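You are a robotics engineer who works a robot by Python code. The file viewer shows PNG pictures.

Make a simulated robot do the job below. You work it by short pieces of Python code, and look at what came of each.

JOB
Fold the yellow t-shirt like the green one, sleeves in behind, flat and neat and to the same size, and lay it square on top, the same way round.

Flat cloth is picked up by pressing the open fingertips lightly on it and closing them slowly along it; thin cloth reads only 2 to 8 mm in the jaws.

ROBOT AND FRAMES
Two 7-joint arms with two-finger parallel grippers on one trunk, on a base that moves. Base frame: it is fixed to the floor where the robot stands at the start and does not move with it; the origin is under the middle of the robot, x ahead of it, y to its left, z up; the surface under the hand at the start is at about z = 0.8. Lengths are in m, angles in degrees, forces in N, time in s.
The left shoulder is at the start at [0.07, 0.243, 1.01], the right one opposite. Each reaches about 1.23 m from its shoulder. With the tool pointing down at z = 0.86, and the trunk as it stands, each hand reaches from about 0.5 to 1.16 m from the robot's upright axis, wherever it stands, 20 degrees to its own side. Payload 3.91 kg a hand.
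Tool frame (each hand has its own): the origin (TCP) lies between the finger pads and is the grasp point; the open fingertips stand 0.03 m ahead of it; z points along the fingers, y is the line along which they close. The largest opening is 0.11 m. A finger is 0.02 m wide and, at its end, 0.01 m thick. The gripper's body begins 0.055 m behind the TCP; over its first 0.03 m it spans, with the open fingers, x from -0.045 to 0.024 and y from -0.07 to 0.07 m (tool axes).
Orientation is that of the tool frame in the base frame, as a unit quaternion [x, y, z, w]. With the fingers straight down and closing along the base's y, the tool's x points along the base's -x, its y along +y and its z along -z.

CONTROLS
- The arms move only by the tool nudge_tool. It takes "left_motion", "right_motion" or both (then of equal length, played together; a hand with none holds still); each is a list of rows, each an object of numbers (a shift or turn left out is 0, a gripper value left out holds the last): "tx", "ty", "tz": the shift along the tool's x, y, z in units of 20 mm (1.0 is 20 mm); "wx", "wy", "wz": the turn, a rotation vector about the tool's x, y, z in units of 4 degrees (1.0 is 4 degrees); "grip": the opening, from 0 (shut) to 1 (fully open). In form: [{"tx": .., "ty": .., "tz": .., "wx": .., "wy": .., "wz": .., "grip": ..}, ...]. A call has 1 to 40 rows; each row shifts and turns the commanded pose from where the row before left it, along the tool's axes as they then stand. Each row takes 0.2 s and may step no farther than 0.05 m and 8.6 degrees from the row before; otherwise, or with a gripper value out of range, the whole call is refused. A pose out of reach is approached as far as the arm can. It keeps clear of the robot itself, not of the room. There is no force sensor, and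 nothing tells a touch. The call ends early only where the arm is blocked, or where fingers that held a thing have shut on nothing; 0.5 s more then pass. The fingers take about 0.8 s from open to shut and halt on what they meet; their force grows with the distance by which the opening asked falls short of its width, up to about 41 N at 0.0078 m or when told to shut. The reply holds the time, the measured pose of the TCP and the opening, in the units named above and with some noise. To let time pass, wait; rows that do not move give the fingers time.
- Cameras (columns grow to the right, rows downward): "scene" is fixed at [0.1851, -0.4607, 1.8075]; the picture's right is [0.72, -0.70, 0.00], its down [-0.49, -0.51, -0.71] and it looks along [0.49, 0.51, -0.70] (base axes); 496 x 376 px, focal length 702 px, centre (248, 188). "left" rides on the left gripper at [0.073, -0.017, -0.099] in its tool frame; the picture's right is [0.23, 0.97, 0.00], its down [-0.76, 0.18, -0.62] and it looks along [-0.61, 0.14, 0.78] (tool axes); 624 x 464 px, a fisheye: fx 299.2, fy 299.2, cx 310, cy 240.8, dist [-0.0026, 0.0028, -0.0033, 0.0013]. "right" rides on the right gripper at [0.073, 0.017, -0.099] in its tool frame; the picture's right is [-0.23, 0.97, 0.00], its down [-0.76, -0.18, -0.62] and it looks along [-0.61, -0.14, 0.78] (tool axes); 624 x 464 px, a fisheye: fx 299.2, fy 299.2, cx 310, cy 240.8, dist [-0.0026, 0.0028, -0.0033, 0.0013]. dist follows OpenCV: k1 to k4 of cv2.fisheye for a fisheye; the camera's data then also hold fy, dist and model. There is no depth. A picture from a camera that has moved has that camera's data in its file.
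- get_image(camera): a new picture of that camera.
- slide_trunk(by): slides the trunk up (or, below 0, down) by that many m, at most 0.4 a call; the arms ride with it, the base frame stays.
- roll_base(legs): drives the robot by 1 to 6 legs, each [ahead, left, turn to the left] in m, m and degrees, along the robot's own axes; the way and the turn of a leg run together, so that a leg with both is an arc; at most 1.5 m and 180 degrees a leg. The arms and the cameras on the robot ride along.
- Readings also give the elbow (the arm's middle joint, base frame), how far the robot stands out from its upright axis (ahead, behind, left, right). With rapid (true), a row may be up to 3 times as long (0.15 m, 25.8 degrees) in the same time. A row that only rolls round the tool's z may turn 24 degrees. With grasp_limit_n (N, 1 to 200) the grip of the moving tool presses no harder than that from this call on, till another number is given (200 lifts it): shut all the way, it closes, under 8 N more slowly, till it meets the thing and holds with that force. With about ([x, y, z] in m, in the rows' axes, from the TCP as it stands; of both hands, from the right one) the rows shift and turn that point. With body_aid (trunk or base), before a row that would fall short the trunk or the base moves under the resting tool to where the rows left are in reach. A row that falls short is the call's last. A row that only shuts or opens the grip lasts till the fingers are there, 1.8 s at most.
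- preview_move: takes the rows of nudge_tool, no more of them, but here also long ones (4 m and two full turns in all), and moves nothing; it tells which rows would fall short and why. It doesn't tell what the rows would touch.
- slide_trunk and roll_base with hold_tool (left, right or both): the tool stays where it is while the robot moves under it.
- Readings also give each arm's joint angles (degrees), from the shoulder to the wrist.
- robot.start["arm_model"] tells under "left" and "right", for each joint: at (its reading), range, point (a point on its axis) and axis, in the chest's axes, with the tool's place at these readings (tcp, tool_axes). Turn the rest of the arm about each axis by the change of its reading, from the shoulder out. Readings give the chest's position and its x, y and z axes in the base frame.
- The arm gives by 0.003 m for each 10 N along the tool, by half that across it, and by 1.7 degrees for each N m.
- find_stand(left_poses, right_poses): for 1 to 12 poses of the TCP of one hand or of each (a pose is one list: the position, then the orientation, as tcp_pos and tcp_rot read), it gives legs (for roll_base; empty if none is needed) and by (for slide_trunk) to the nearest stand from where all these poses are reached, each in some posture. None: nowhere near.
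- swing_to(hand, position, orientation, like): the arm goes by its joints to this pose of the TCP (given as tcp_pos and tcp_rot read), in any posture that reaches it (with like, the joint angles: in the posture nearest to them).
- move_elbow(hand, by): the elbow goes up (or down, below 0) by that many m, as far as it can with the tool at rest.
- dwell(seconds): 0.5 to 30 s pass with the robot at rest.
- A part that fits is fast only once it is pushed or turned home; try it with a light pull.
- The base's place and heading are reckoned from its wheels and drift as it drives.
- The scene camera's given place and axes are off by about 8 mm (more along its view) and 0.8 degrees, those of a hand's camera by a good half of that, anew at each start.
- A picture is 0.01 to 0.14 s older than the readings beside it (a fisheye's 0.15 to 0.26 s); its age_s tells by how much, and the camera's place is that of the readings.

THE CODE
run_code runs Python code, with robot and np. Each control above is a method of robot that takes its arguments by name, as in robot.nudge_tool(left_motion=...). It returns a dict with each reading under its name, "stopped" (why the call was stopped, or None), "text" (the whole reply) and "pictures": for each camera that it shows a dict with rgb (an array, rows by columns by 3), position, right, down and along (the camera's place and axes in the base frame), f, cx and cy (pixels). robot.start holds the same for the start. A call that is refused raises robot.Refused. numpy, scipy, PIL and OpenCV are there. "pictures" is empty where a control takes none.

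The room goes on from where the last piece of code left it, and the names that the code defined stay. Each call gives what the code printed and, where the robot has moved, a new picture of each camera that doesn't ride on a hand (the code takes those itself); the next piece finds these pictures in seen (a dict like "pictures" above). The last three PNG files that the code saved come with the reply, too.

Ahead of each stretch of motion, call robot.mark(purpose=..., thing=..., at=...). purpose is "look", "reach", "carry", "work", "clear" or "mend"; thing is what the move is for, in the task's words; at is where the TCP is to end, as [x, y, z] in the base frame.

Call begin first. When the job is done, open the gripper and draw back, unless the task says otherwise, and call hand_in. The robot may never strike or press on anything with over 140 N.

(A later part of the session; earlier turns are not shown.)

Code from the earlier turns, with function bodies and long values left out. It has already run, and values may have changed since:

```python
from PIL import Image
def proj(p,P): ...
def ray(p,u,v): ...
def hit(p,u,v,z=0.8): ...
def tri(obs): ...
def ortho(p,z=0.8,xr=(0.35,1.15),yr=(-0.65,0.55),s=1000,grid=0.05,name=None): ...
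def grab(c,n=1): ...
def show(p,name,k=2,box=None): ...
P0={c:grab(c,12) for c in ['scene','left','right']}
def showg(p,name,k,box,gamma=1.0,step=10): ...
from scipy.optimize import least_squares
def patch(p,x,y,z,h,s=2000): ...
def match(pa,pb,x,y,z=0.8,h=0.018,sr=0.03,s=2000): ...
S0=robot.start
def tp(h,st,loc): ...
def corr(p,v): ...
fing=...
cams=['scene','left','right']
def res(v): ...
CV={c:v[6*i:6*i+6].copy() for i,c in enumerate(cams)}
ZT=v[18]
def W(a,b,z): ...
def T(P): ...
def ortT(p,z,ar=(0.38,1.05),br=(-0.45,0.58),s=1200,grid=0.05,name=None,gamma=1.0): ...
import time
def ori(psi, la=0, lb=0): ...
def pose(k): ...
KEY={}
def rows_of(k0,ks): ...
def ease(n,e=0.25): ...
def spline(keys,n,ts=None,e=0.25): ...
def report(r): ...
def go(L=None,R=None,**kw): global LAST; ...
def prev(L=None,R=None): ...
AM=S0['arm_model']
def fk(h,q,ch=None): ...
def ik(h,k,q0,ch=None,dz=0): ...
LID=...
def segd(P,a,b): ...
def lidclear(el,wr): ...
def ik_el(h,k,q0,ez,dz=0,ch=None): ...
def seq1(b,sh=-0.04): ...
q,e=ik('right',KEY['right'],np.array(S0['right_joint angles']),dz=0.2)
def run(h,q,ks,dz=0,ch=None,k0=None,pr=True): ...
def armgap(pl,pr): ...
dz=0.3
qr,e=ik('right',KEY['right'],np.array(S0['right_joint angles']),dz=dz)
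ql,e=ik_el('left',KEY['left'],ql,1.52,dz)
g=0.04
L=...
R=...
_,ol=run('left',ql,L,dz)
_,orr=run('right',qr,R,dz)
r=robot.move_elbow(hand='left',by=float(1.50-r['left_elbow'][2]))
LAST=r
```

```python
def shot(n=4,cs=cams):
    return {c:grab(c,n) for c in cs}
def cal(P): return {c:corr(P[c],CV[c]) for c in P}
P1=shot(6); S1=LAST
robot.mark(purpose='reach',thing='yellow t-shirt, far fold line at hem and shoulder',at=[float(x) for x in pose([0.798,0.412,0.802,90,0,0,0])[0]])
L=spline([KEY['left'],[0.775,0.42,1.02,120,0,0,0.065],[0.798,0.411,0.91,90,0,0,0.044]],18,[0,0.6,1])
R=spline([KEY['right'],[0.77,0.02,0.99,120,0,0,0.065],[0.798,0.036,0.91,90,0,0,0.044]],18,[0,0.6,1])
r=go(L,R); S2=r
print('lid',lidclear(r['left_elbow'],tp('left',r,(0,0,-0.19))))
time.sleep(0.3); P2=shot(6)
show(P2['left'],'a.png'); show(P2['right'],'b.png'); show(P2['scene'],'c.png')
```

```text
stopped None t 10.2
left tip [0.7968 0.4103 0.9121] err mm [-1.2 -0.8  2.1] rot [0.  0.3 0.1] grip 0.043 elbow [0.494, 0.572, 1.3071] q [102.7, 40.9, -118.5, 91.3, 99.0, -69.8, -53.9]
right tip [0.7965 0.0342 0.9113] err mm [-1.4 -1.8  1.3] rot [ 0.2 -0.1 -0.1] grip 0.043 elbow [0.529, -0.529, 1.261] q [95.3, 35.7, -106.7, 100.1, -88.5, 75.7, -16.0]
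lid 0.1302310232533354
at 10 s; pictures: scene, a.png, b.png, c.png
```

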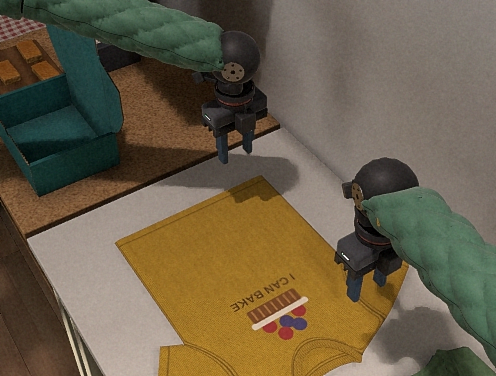

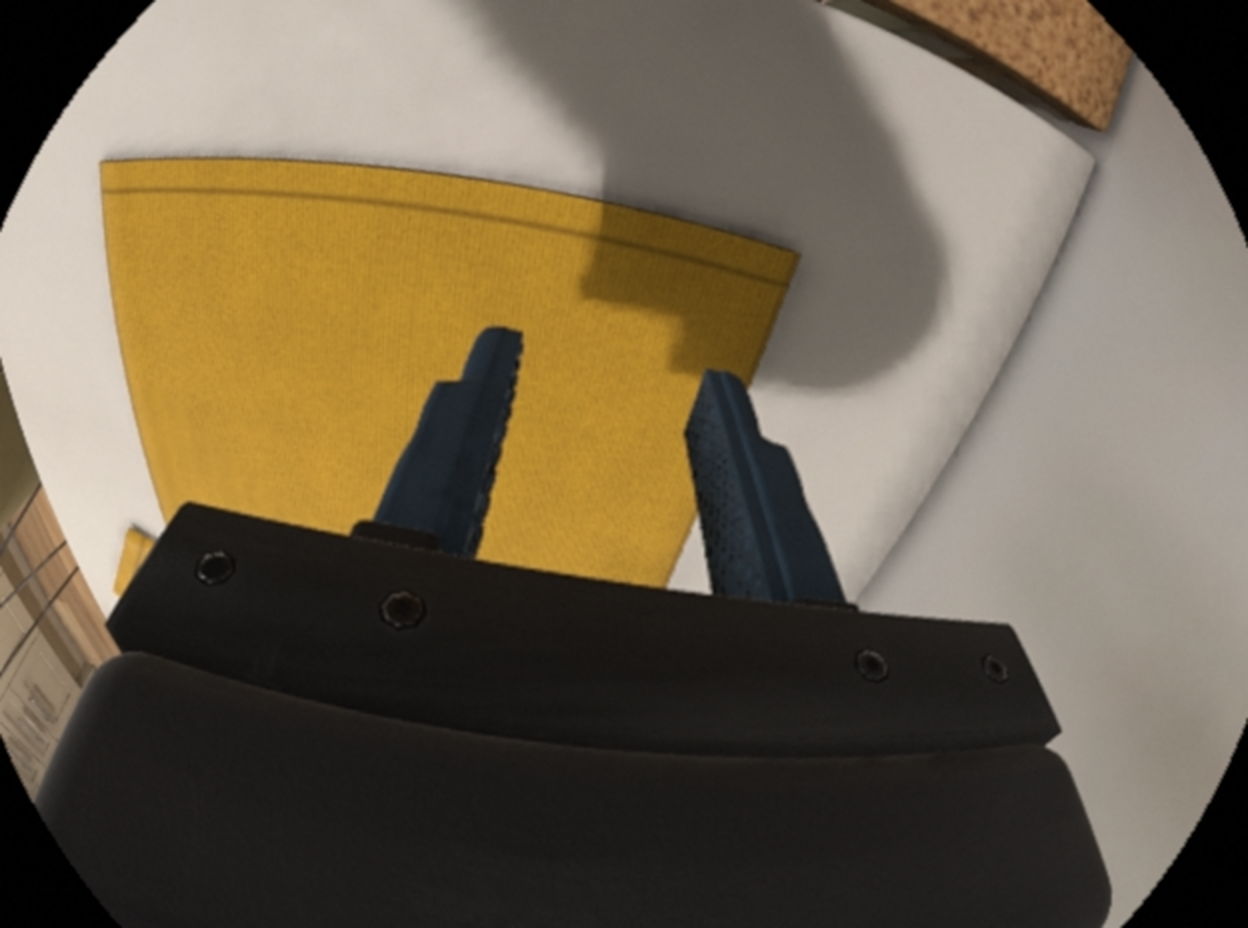

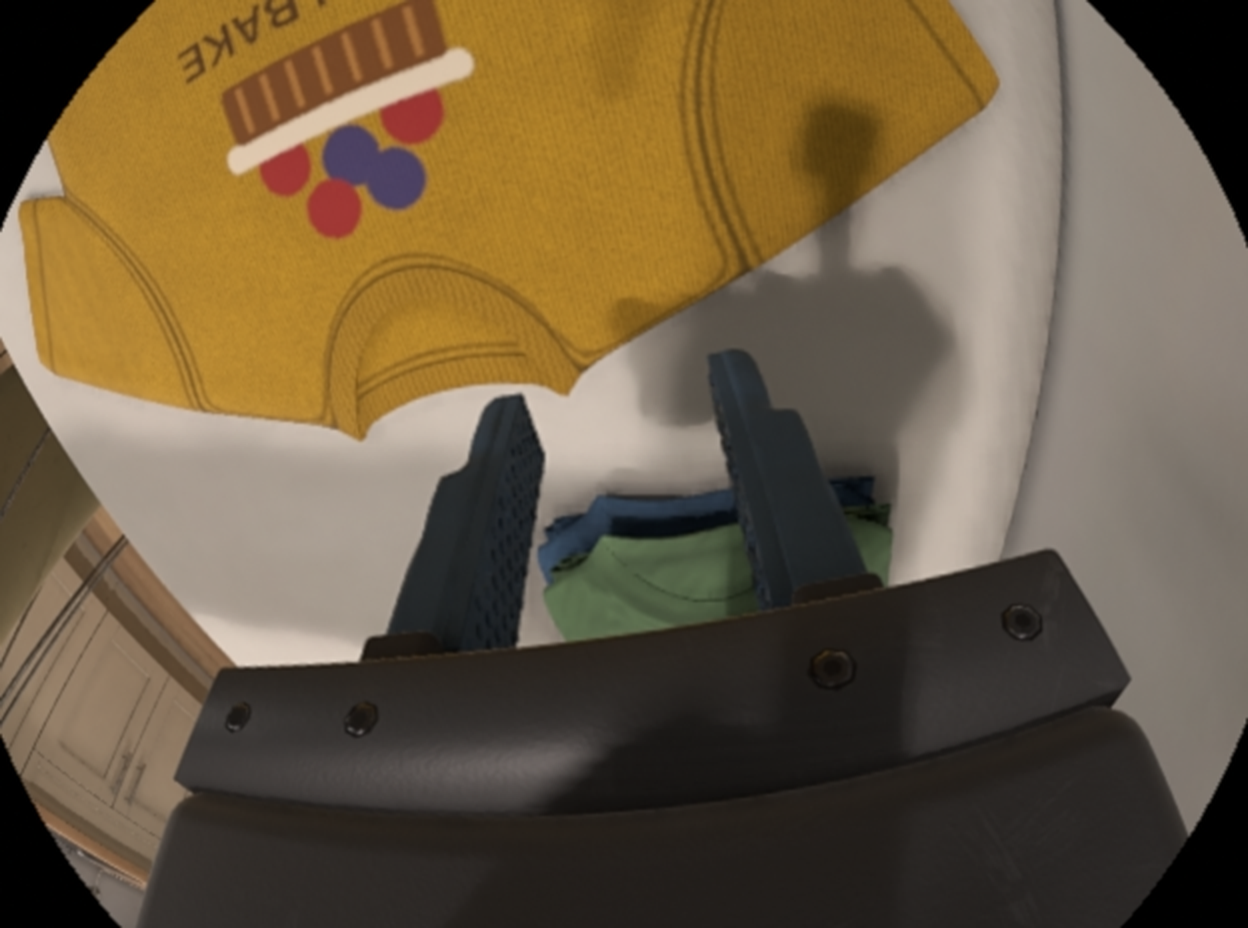

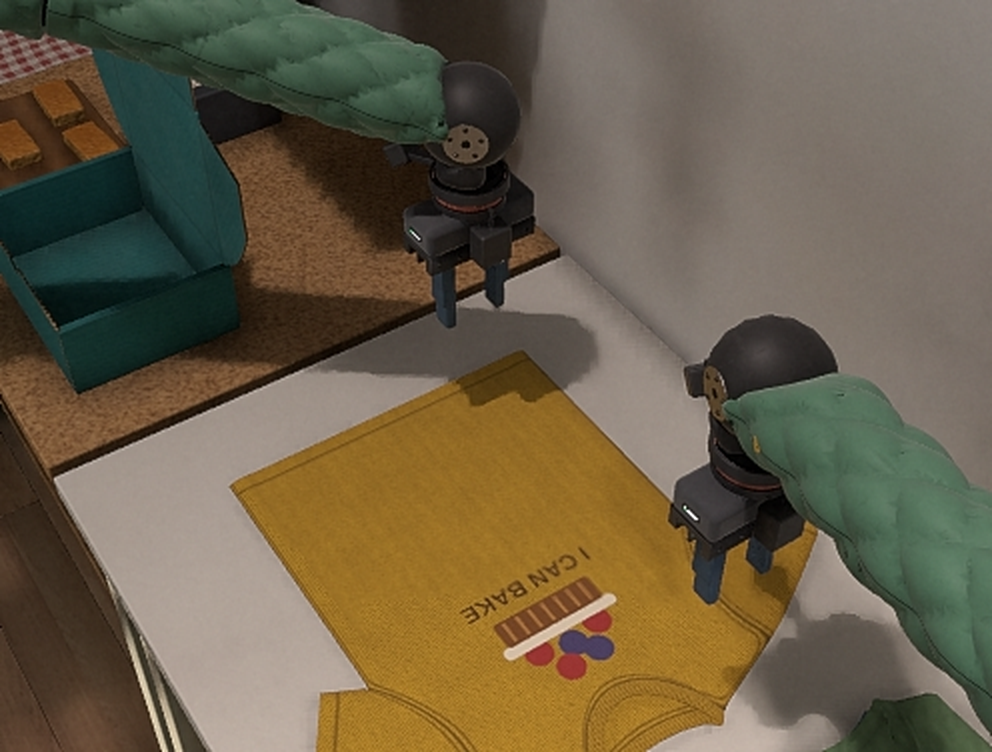

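```python
VIEWS={'s0':('scene',P0['scene']),'l0':('left',P0['left']),'r0':('right',P0['right']),'l2':('left',P2['left']),'r2':('right',P2['right'])}
F={'hemfar':(0.872,0.428),'hemnear':(0.545,0.428),'collarfar':(0.762,-0.01),'collarnear':(0.65,-0.01),'barfar':(0.758,0.13),'barnear':(0.657,0.13),'E':(0.655,0.183),'ball':(0.705,0.1),'pitnear':(0.54,0.167),'shfar':(0.843,0.028),'slvtip':(0.96,0.095),'shnear':(0.575,0.028),'cuffnear':(0.51,0.18)}
vis={'hemfar':['s0','l0','r0','l2'],'hemnear':['s0','l2'],'collarfar':['r0','s0','l0','r2'],'collarnear':['r0','r2'],'barfar':['r0','s0','l0','r2'],'barnear':['r0','s0','l0','r2'],'E':['r0','s0','l0','r2'],'ball':['r0','s0','l0','r2'],'pitnear':['s0','r2'],'shfar':['r0','l0','r2'],'slvtip':['r0','l0','r2'],'cuffnear':['s0','r2']}
CVW={k:corr(p,CV[c]) for k,(c,p) in VIEWS.items()}
OB={}
for n,vs in vis.items():
    X0=W(*F[n],ZT); o={vs[0]:proj(CVW[vs[0]],X0)}
    for k in vs[1:]:
        X,m=match(CVW[vs[0]],CVW[k],X0[0],X0[1],ZT,h=0.016,sr=0.012,s=4000); print(n,k,((X-X0)[:2]*1000).round(1),round(m,2))
        if m>0.85: o[k]=proj(CVW[k],X)
    if len(o)>1: OB[n]=o
names=list(OB)
def res(v):
    r=[]; cv={c:v[6*i:6*i+6] for i,c in enumerate(cams)}
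    C={k:corr(p,cv[c]) for k,(c,p) in VIEWS.items()}
    for i,c in enumerate(cams):
        sp,sr=(0.008,0.8) if c=='scene' else (0.004,0.45)
        r+=list(v[6*i:6*i+3]/sp)+list(v[6*i+3:6*i+6]/np.radians(sr))
    z,g,tz=v[18:21]; r+=[g/0.002,tz/0.001]
    for j,n in enumerate(names):
        X=[v[21+2*j],v[22+2*j],z]
        for k,uv in OB[n].items(): r+=list((proj(C[k],X)-uv)/0.6)
    for c,h,l,uv in fing:
        r+=list((proj(C[c[0]+'0'],tp(h,S0,(l[0]*0.97,l[1]*(0.055+g),0.03+tz)))-uv)/1.0)
    return np.array(r)
v0=np.r_[np.concatenate([CV[c] for c in cams]),ZT,0,0,np.ravel([W(*F[n],0)[:2] for n in names])]
sol=least_squares(res,v0); v=sol.x; cov=np.linalg.inv(sol.jac.T@sol.jac)
CV={c:v[6*i:6*i+6].copy() for i,c in enumerate(cams)}
for c in cams: print(c,(CV[c][:3]*1000).round(1),np.degrees(CV[c][3:]).round(2))
print('z,g,tz',v[18:21],np.sqrt(np.diag(cov))[18:21],sol.cost); ZT=v[18]
C2=cal(P2); C1=cal(P1); C0=cal(P0)
ortT(C2['right'],ZT,name='a.png'); ortT(C2['left'],ZT,name='b.png')
pts,a,_=fk('left',S2['left_joint angles'],S2); print(a,S2['left_tcp_pos'],[T(p).round(3) for p in pts],T(np.array(S2['left_elbow'])))
run('left',np.array(S2['left_joint angles']),[[0.798,0.411,0.802,90,0,0,0.044]],0,S2);
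```

```text
hemfar l0 [-0.2 -0.7] 0.97
hemfar r0 [-0.8 -1. ] 0.97
hemfar l2 [-1.5  2. ] 0.94
hemnear l2 [-3.8  2.5] 0.95
collarfar s0 [ 0.  -0.5] 0.97
collarfar l0 [0.8 0.8] 0.99
collarfar r2 [-0.5  1.5] 0.99
collarnear r2 [-1.2  1.8] 0.98
barfar s0 [0.2 0.3] 0.98
barfar l0 [ 0.  -0.5] 1.0
barfar r2 [-1.   1.5] 0.98
barnear s0 [-0.2  0. ] 0.98
barnear l0 [-0.5 -0.3] 0.99
barnear r2 [-2.2  1.7] 1.0
E s0 [-0.2  0. ] 0.87
E l0 [-0.5  0.3] 0.99
E r2 [-1.8  2.3] 0.95
ball s0 [0.  0.3] 0.98
ball l0 [-0.2 -0.5] 0.99
ball r2 [-1.8  1.5] 0.99
pitnear r2 [-0.2  4. ] 0.87
shfar l0 [0.5 1. ] 0.98
shfar r2 [12.   4.8] 0.77
slvtip l0 [-0.2 -0.8] 0.99
slvtip r2 [-1.   0.8] 0.98
cuffnear r2 [3.8 1. ] 0.82
scene [5.3 7.3 9.6] [0.18 0.04 0.02]
left [1.6 4.5 2.2] [0.12 0.6  0.47]
right [-0.5 -2.5  3.5] [ 0.41  0.14 -0.06]
z,g,tz [ 8.04323993e-01  9.84230632e-04 -3.98698813e-04] [0.0012177  0.0003902  0.00094038] 14.580186469297209
[0.85128409 0.2579198  0.9500126 ] [0.8582, 0.2581, 0.9421] [array([0.045, 0.167, 1.229]), array([0.029, 0.252, 1.229]), array([0.127, 0.378, 1.256]), array([0.385, 0.653, 1.306]), array([0.53 , 0.594, 1.257]), array([0.789, 0.407, 1.14 ]), array([0.789, 0.408, 1.085])] [0.3814892  0.65244616 1.3071    ]
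left [  95.   38. -120.   86.   96.  -63.  -55.] 0.0 el [0.41 0.64 1.25] wr [0.8  0.41 1.02] lid 0.076
at 10 s; pictures: a.png, b.png
```

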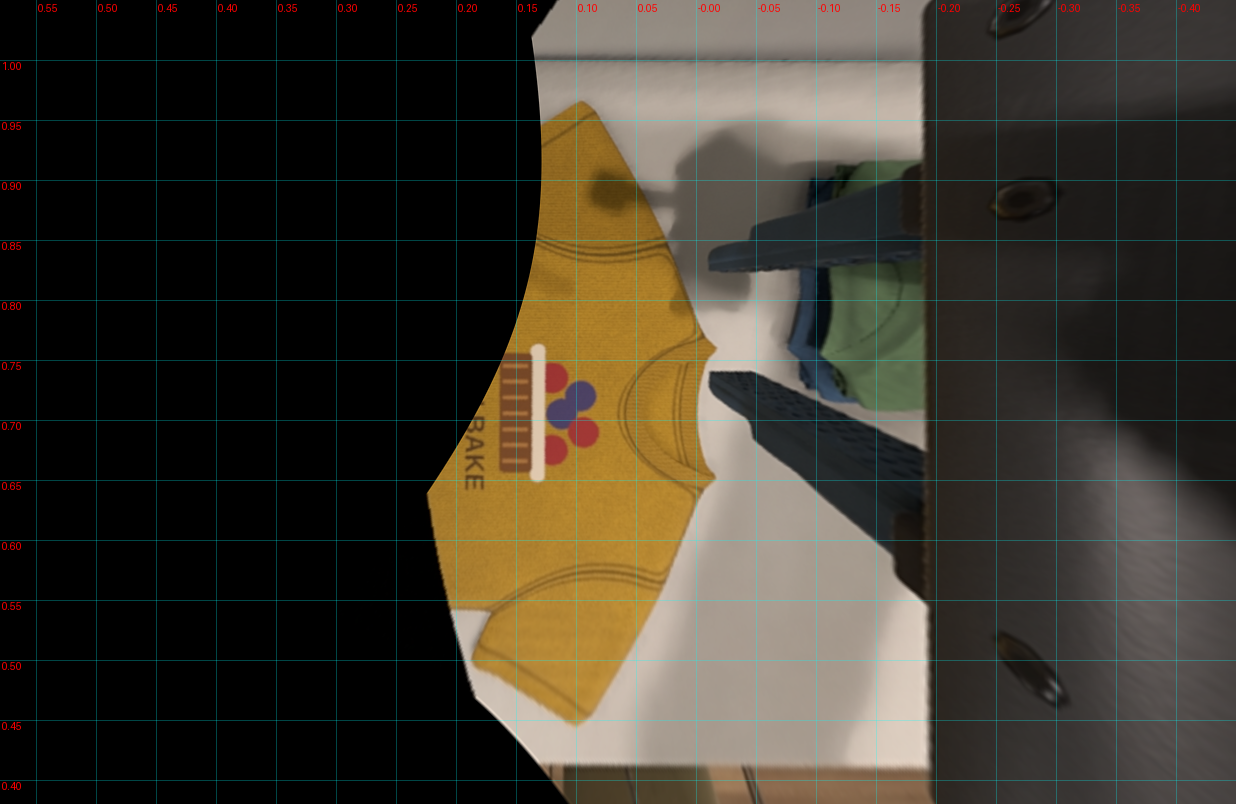

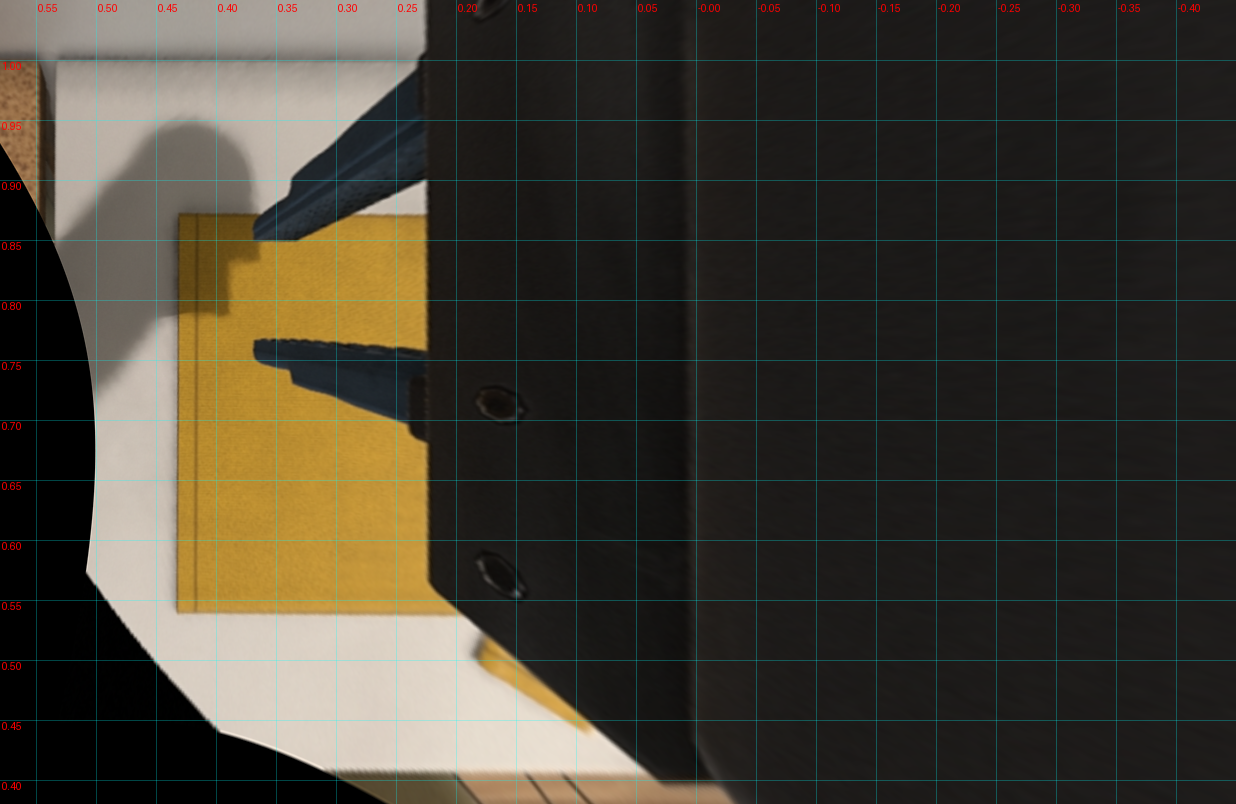

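```python
showg(P2['right'],'a.png',6,(260,220,460,330),0.7)
showg(P1['scene'],'b.png',12,(410,325,496,376),0.6)
ims=[ortT(C[c],0.835,ar=(0.68,0.95),br=(-0.33,-0.04),s=2000,grid=0.02,gamma=0.7) for C,c in [(C0,'right'),(C2,'right'),(C1,'scene'),(C0,'left')]]
o=Image.new('RGB',(ims[0].width*2,ims[0].height*2))
for i,im in enumerate(ims): o.paste(im,((i%2)*im.width,(i//2)*im.height))
o.save('c.png')
```

```text
at 10 s; pictures: a.png, b.png, c.png
```

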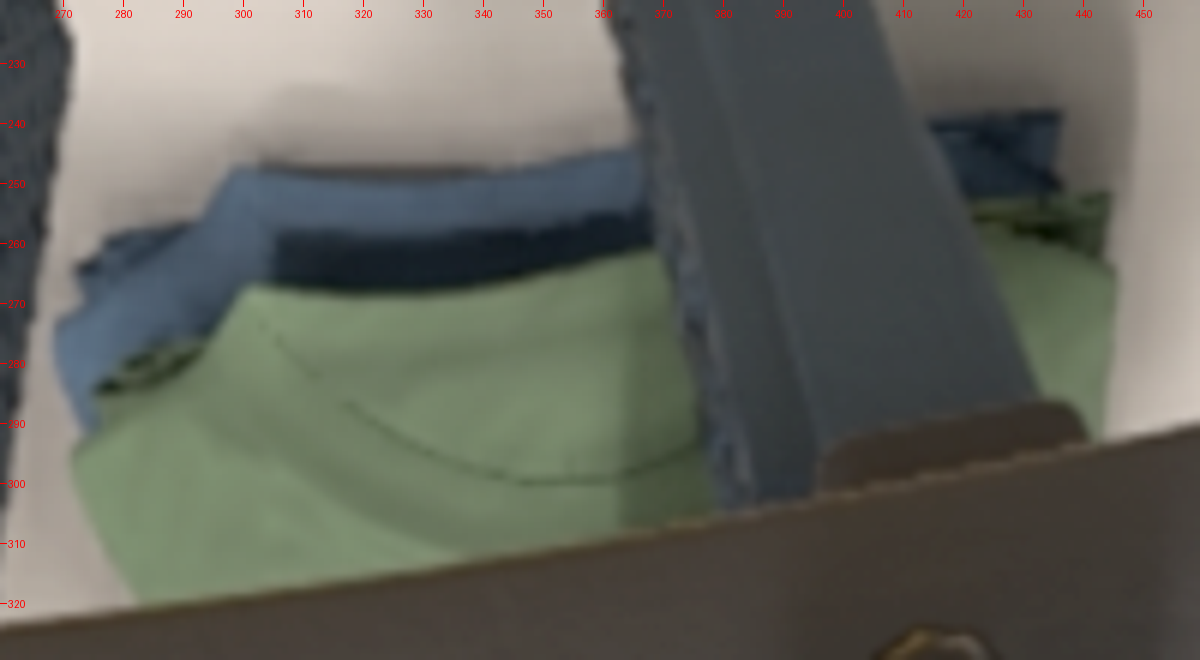

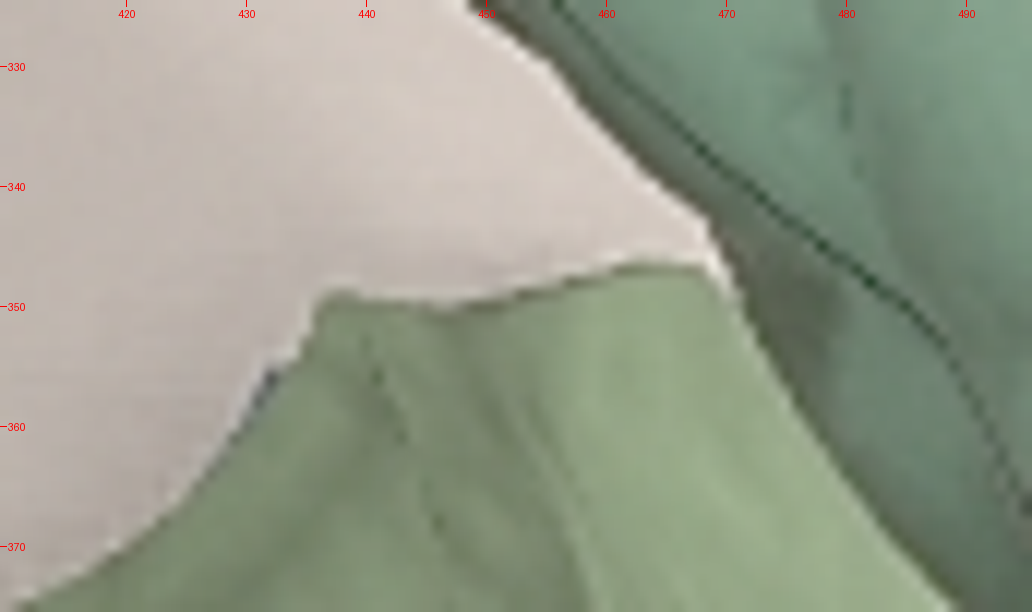

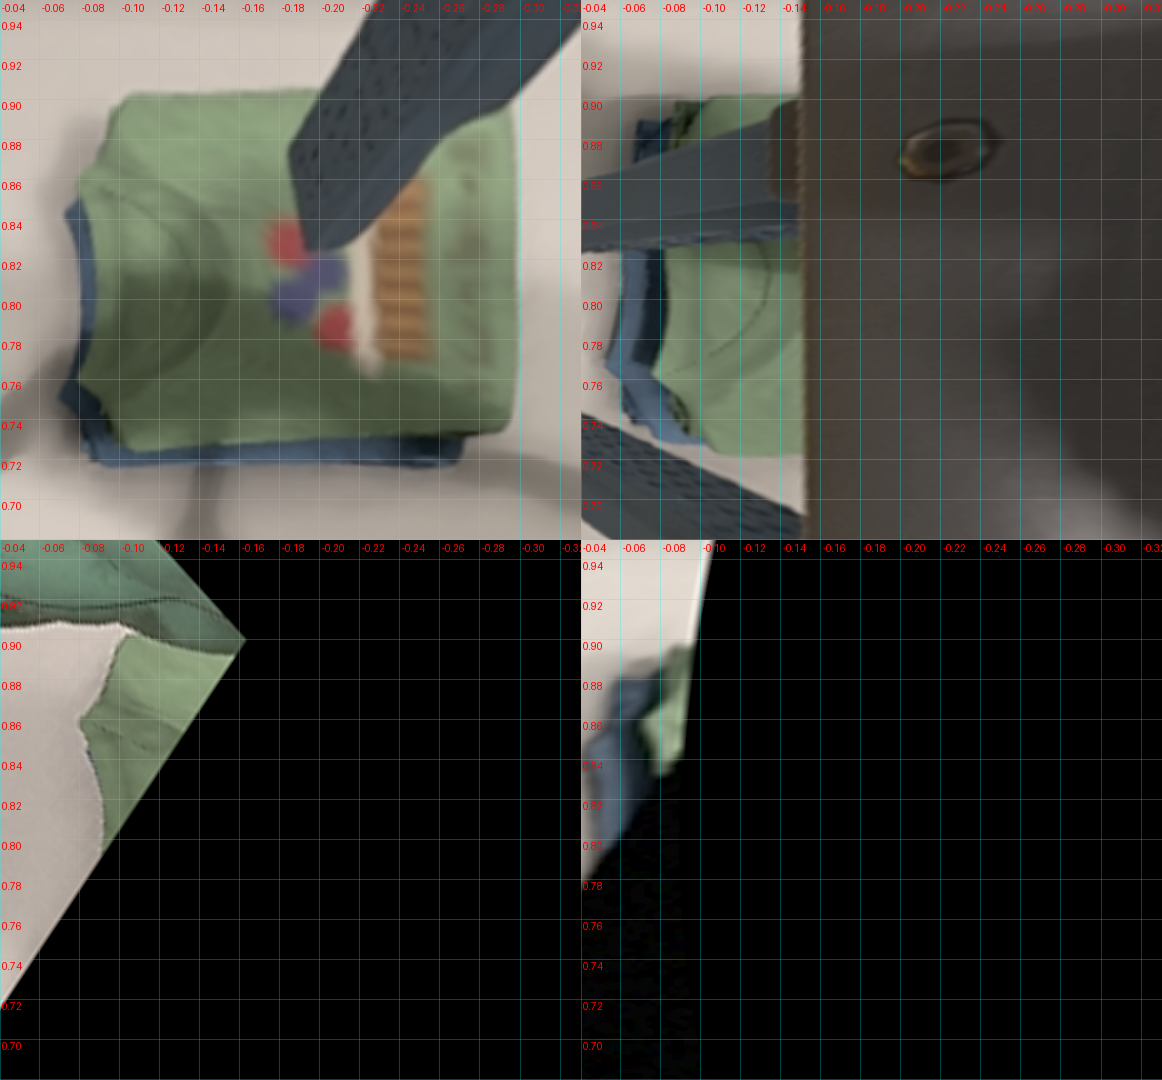

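```python
r=robot.move_elbow(hand='left',by=0.09); report(r)
L=spline([KEY['left'],[0.799,0.412,0.806,90,0,0,0.044]],7,e=0.4)
R=spline([KEY['right'],[0.799,0.037,0.806,90,0,0,0.044]],7,e=0.4)
r=go(L,R); S3=r
pts,a,_=fk('left',r['left_joint angles'],r); print('lid',lidclear(pts[4],pts[5]))
time.sleep(0.3); P3=shot(3)
show(P3['left'],'a.png'); show(P3['right'],'b.png'); show(P3['scene'],'c.png')
```

```text
stopped None t 11.6
left tip [0.7969 0.4098 0.9118] err mm [-1.  -1.2  1.8] rot [ 0.1  0.1 -0.1] grip 0.043 elbow [0.505, 0.518, 1.399] q [114.6, 33.2, -138.7, 91.2, 113.0, -57.0, -58.1]
right tip [0.7973 0.0343 0.9113] err mm [-0.6 -1.6  1.3] rot [ 0.2 -0.1 -0.2] grip 0.043 elbow [0.529, -0.529, 1.262] q [95.2, 35.7, -106.7, 100.0, -88.5, 75.7, -16.1]
stopped None t 13.4
left tip [0.7977 0.4113 0.8082] err mm [-1.3 -0.7  2.2] rot [ 0.1  0.1 -0.1] grip 0.043 elbow [0.513, 0.553, 1.265] q [97.1, 38.3, -122.3, 87.8, 96.8, -62.2, -54.0]
right tip [0.7982 0.0356 0.8075] err mm [-0.6 -1.3  1.5] rot [ 0.2 -0.1 -0.2] grip 0.043 elbow [0.539, -0.514, 1.209] q [88.9, 33.8, -109.5, 96.6, -93.7, 69.9, -16.0]
lid 0.08966437574172152
at 13 s; pictures: scene, a.png, b.png, c.png
```

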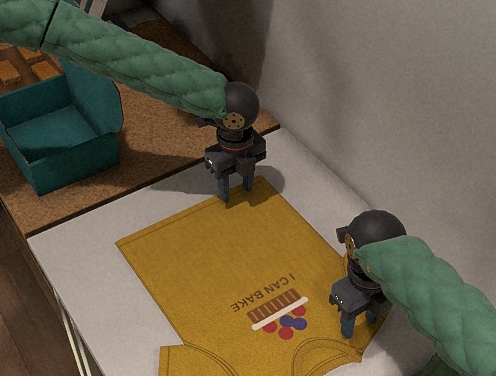

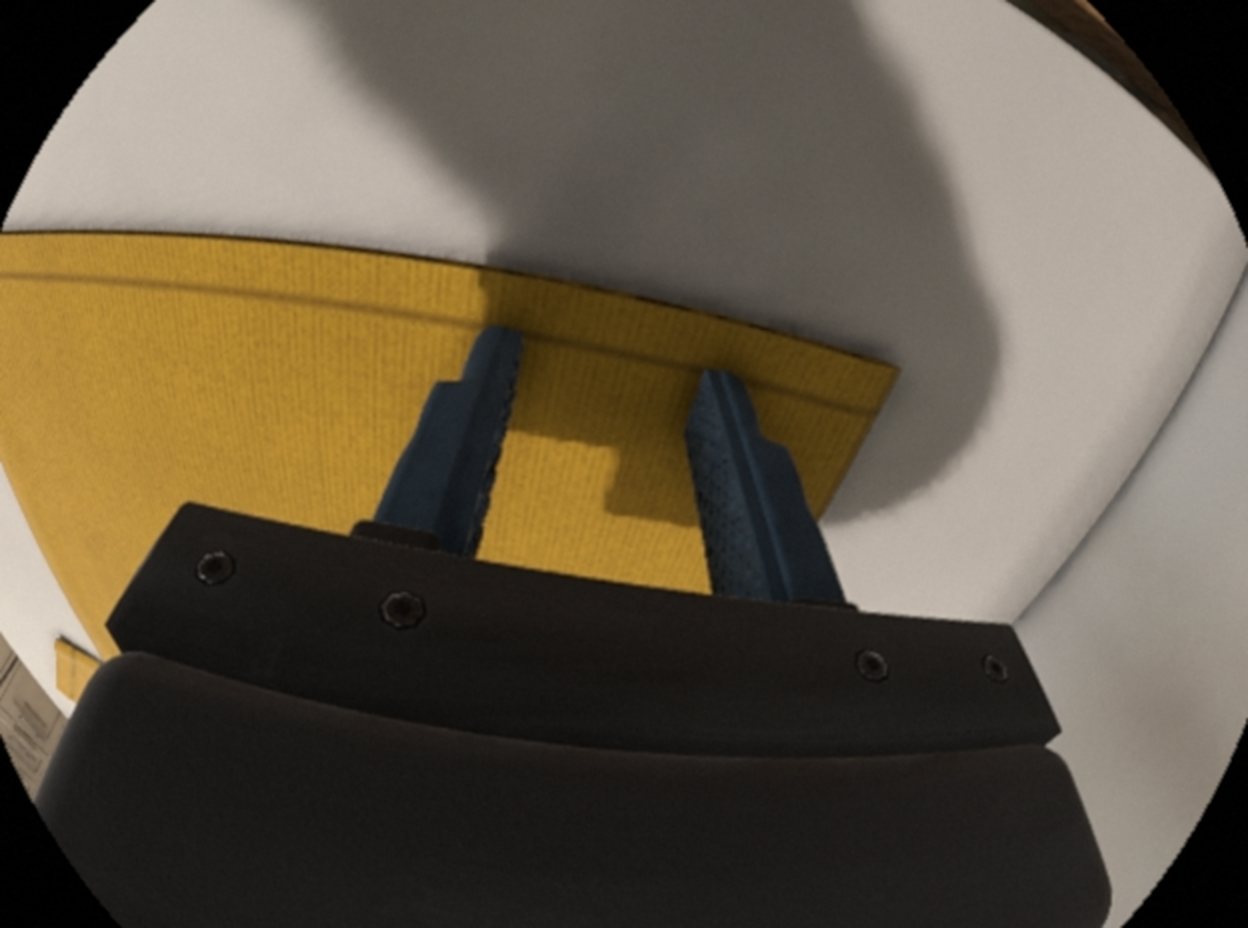

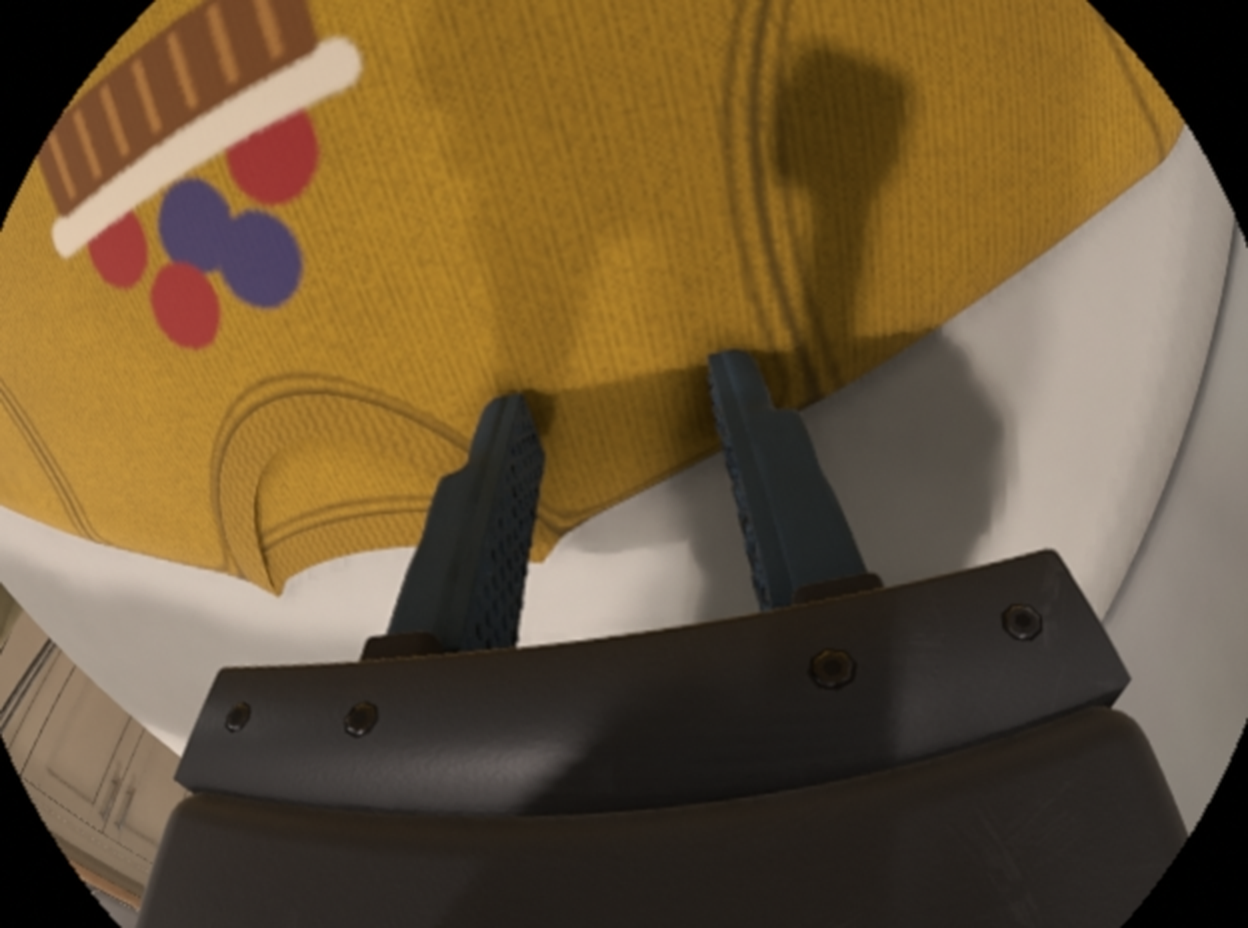

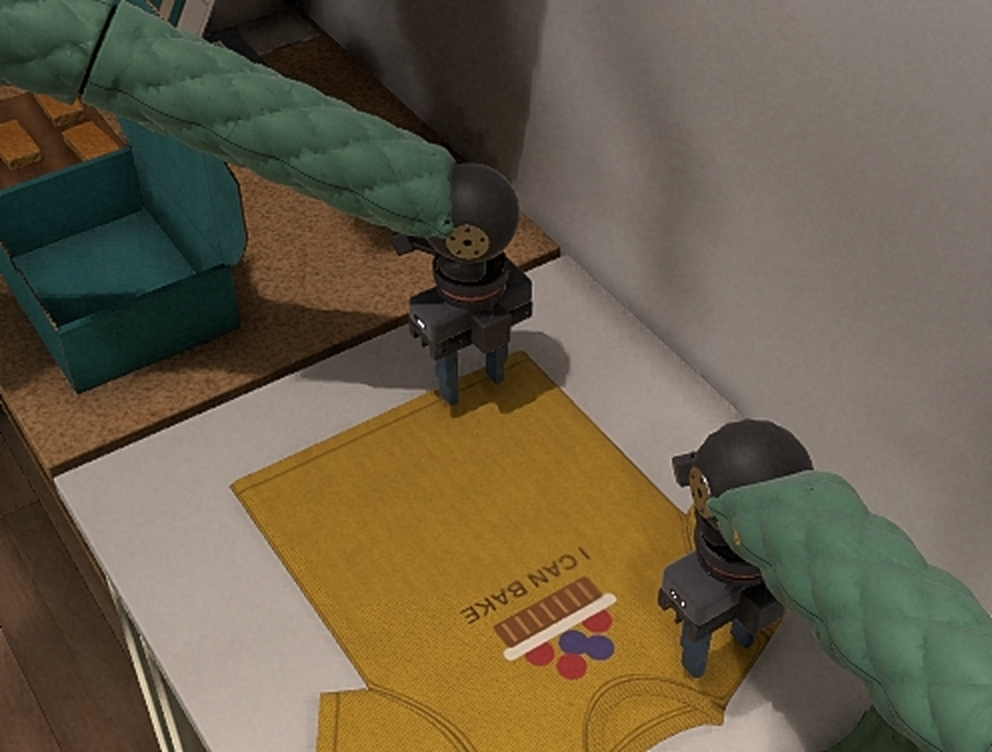

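```python
def rel(h,**d):
    k=KEY[h].copy(); idx=dict(a=0,b=1,z=2,psi=3,la=4,lb=5,g=6)
    for n,x in d.items():
        if n[0]=='d': k[idx[n[1:]]]+=x
        else: k[idx[n]]=x
    return k
r=go(spline([KEY['left'],rel('left',z=0.7985)],3),spline([KEY['right'],rel('right',z=0.7992)],3))
time.sleep(0.3); P4=shot(2)
show(P4['left'],'a.png',3,(200,100,460,300)); show(P4['right'],'b.png',3,(200,100,460,300))
```

```text
stopped None t 14.4
left tip [0.7981 0.4113 0.8025] err mm [-0.9 -0.8  4. ] rot [ 0.   0.2 -0.1] grip 0.043 elbow [0.514, 0.552, 1.261] q [96.5, 38.1, -122.2, 87.3, 96.5, -61.9, -54.1]
right tip [0.7983 0.0357 0.8028] err mm [-0.6 -1.3  3.6] rot [ 0.2 -0.  -0.1] grip 0.0429 elbow [0.539, -0.513, 1.206] q [88.5, 33.6, -109.6, 96.2, -94.0, 69.7, -16.1]
at 14 s; pictures: scene, a.png, b.png
```

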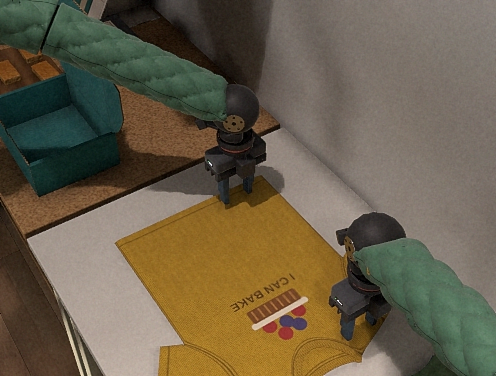

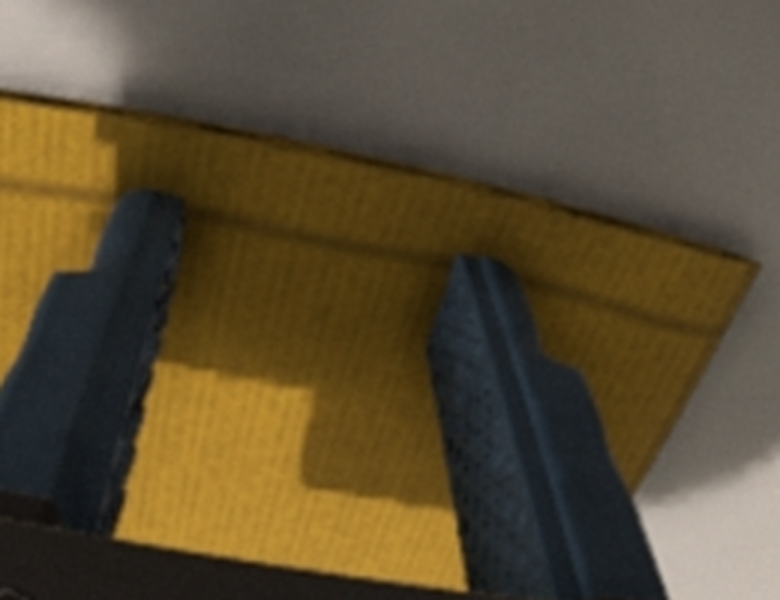

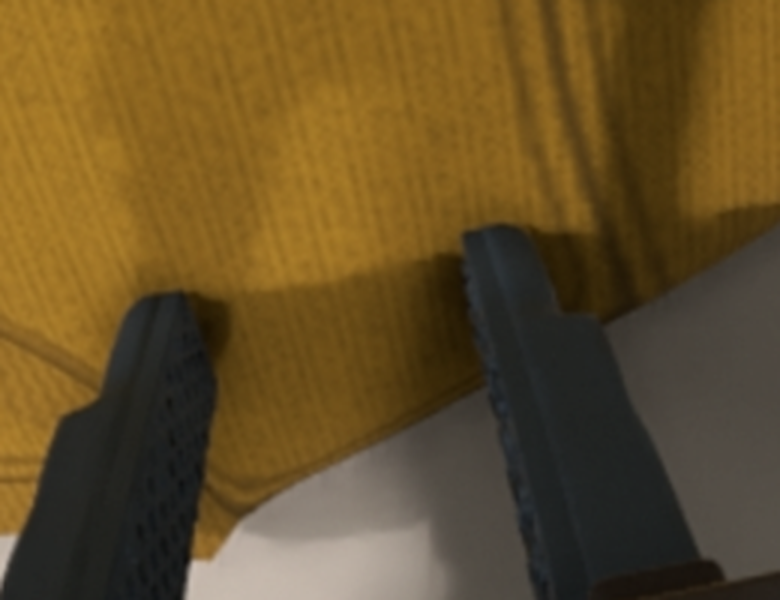

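```python
robot.mark(purpose='work',thing='yellow t-shirt, pinch the fold line',at=[float(x) for x in pose(KEY['left'])[0]])
def closing(h,n=10,hold=2):
    g=KEY[h][6]; return [rel(h,g=g*(1-(i+1)/n)) for i in range(n)]+[rel(h,g=0)]*hold
r=go(closing('left'),closing('right'))
time.sleep(0.3); P5=shot(2)
show(P5['left'],'a.png'); show(P5['right'],'b.png'); show(P5['scene'],'c.png')
```

```text
stopped None t 22.1
left tip [0.7981 0.4113 0.8025] err mm [-0.9 -0.6  4. ] rot [-0.  -0.3  0.1] grip 0.0037 elbow [0.513, 0.553, 1.259] q [96.3, 38.3, -121.9, 87.3, 96.8, -61.8, -54.5]
right tip [0.7987 0.0358 0.8029] err mm [-0.2 -1.2  3.7] rot [ 0.2  0.1 -0.1] grip 0.0042 elbow [0.539, -0.513, 1.205] q [88.5, 33.7, -109.5, 96.2, -94.0, 69.6, -16.1]
at 22 s; pictures: scene, a.png, b.png, c.png
```

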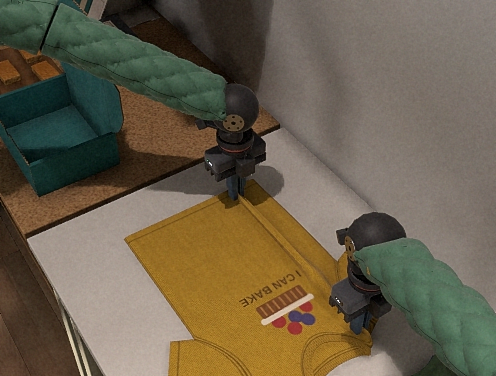

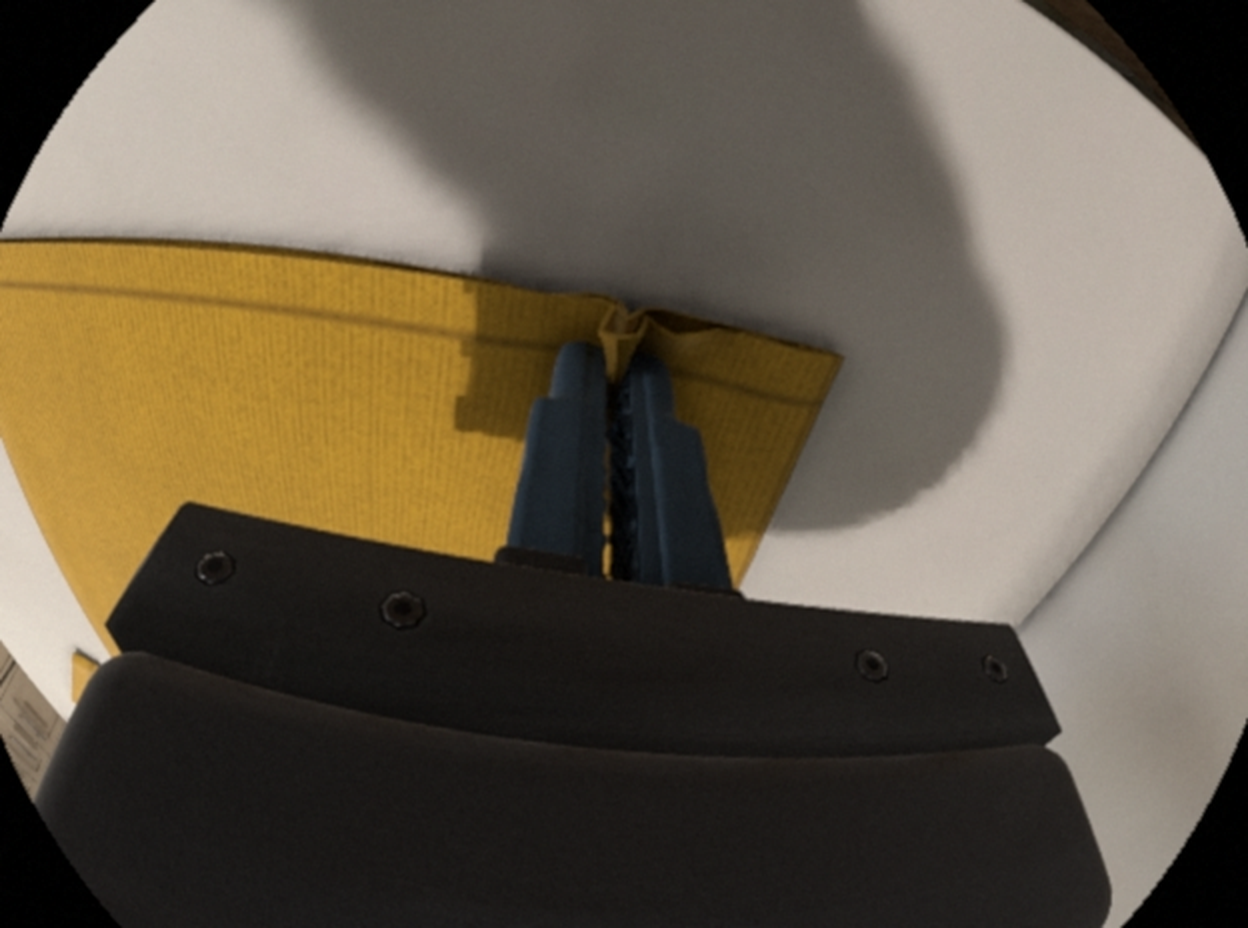

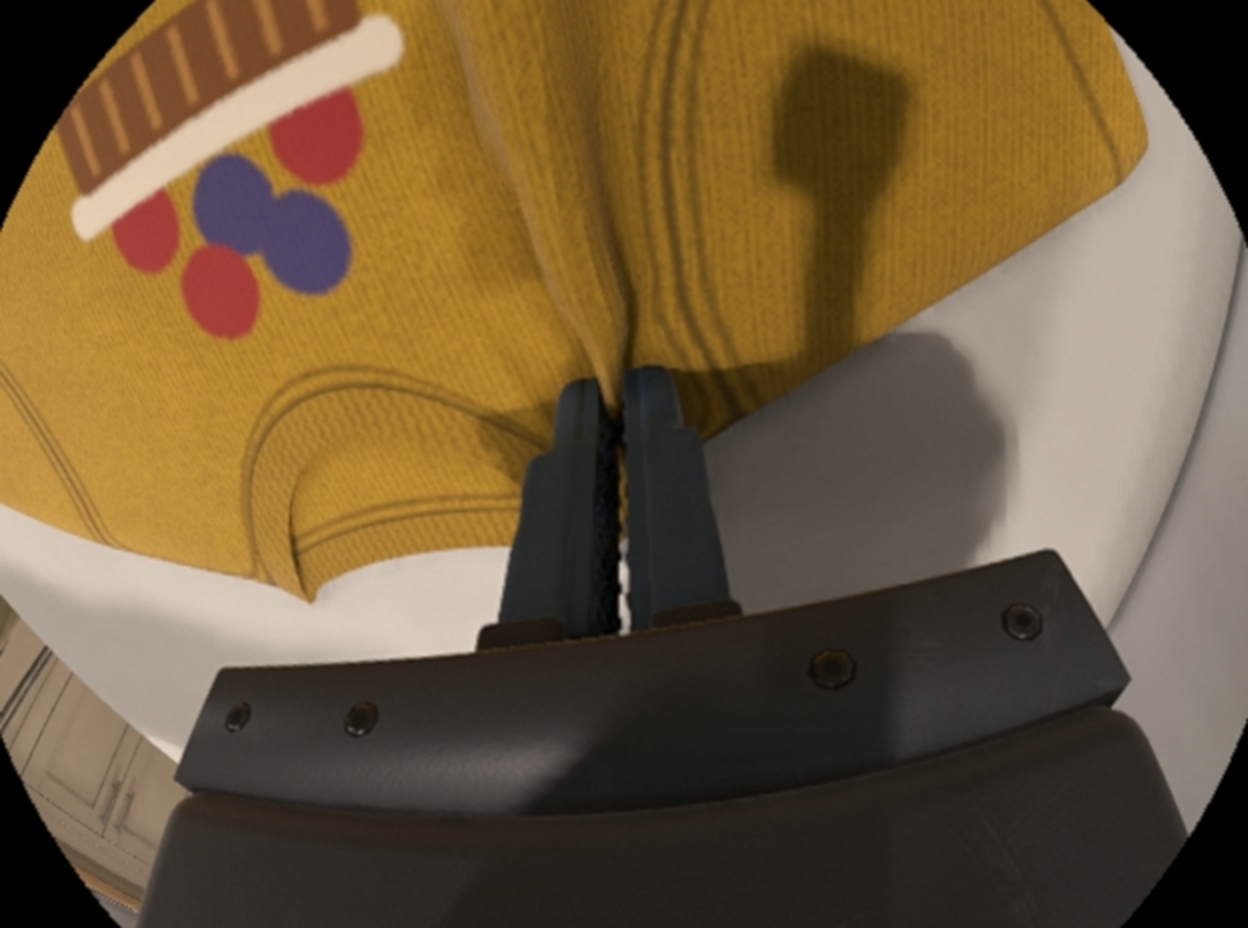

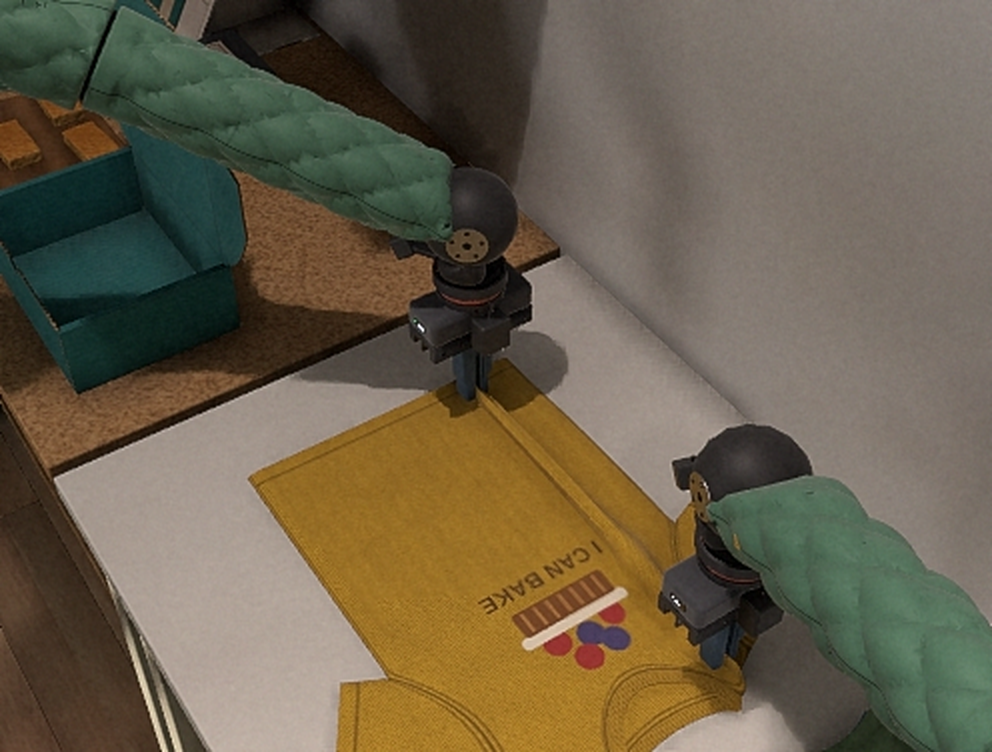

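```python
def lift1(h,b1):
    k=KEY[h]; b0=k[1]
    return spline([k,[0.803,b0+(b1-b0)*0.03+(0.001 if h=='left' else -0.001),0.87,90,1,0,0],[0.85,b0+(b1-b0)*0.55+(0.0005 if h=='left' else -0.0005),1.03,90,9,0,0],[0.905,b1,1.165,90,18,0,0]],20,[0,0.2,0.62,1])
robot.mark(purpose='work',thing='yellow t-shirt, lift by the fold line',at=[float(x) for x in pose([0.905,0.378,1.165,90,18,0,0])[0]])
r=go(lift1('left',0.378),lift1('right',0.001))
time.sleep(0.5); P6=shot(2)
show(P6['left'],'a.png'); show(P6['right'],'b.png'); show(P6['scene'],'c.png')
```

```text
stopped None t 26.7
left tip [0.9044 0.3767 1.1665] err mm [-0.6 -1.4  1.5] rot [0.  0.1 0.3] grip 0.0037 elbow [0.489, 0.535, 1.412] q [115.1, 36.3, -112.2, 84.4, 99.8, -70.3, -55.1]
right tip [ 9.0410e-01 -9.0000e-04  1.1664e+00] err mm [-1.  -2.   1.4] rot [-0.1  0.  -0.1] grip 0.004 elbow [0.495, -0.545, 1.379] q [110.1, 37.8, -101.7, 95.1, -91.4, 82.0, -22.6]
at 27 s; pictures: scene, a.png, b.png, c.png
```

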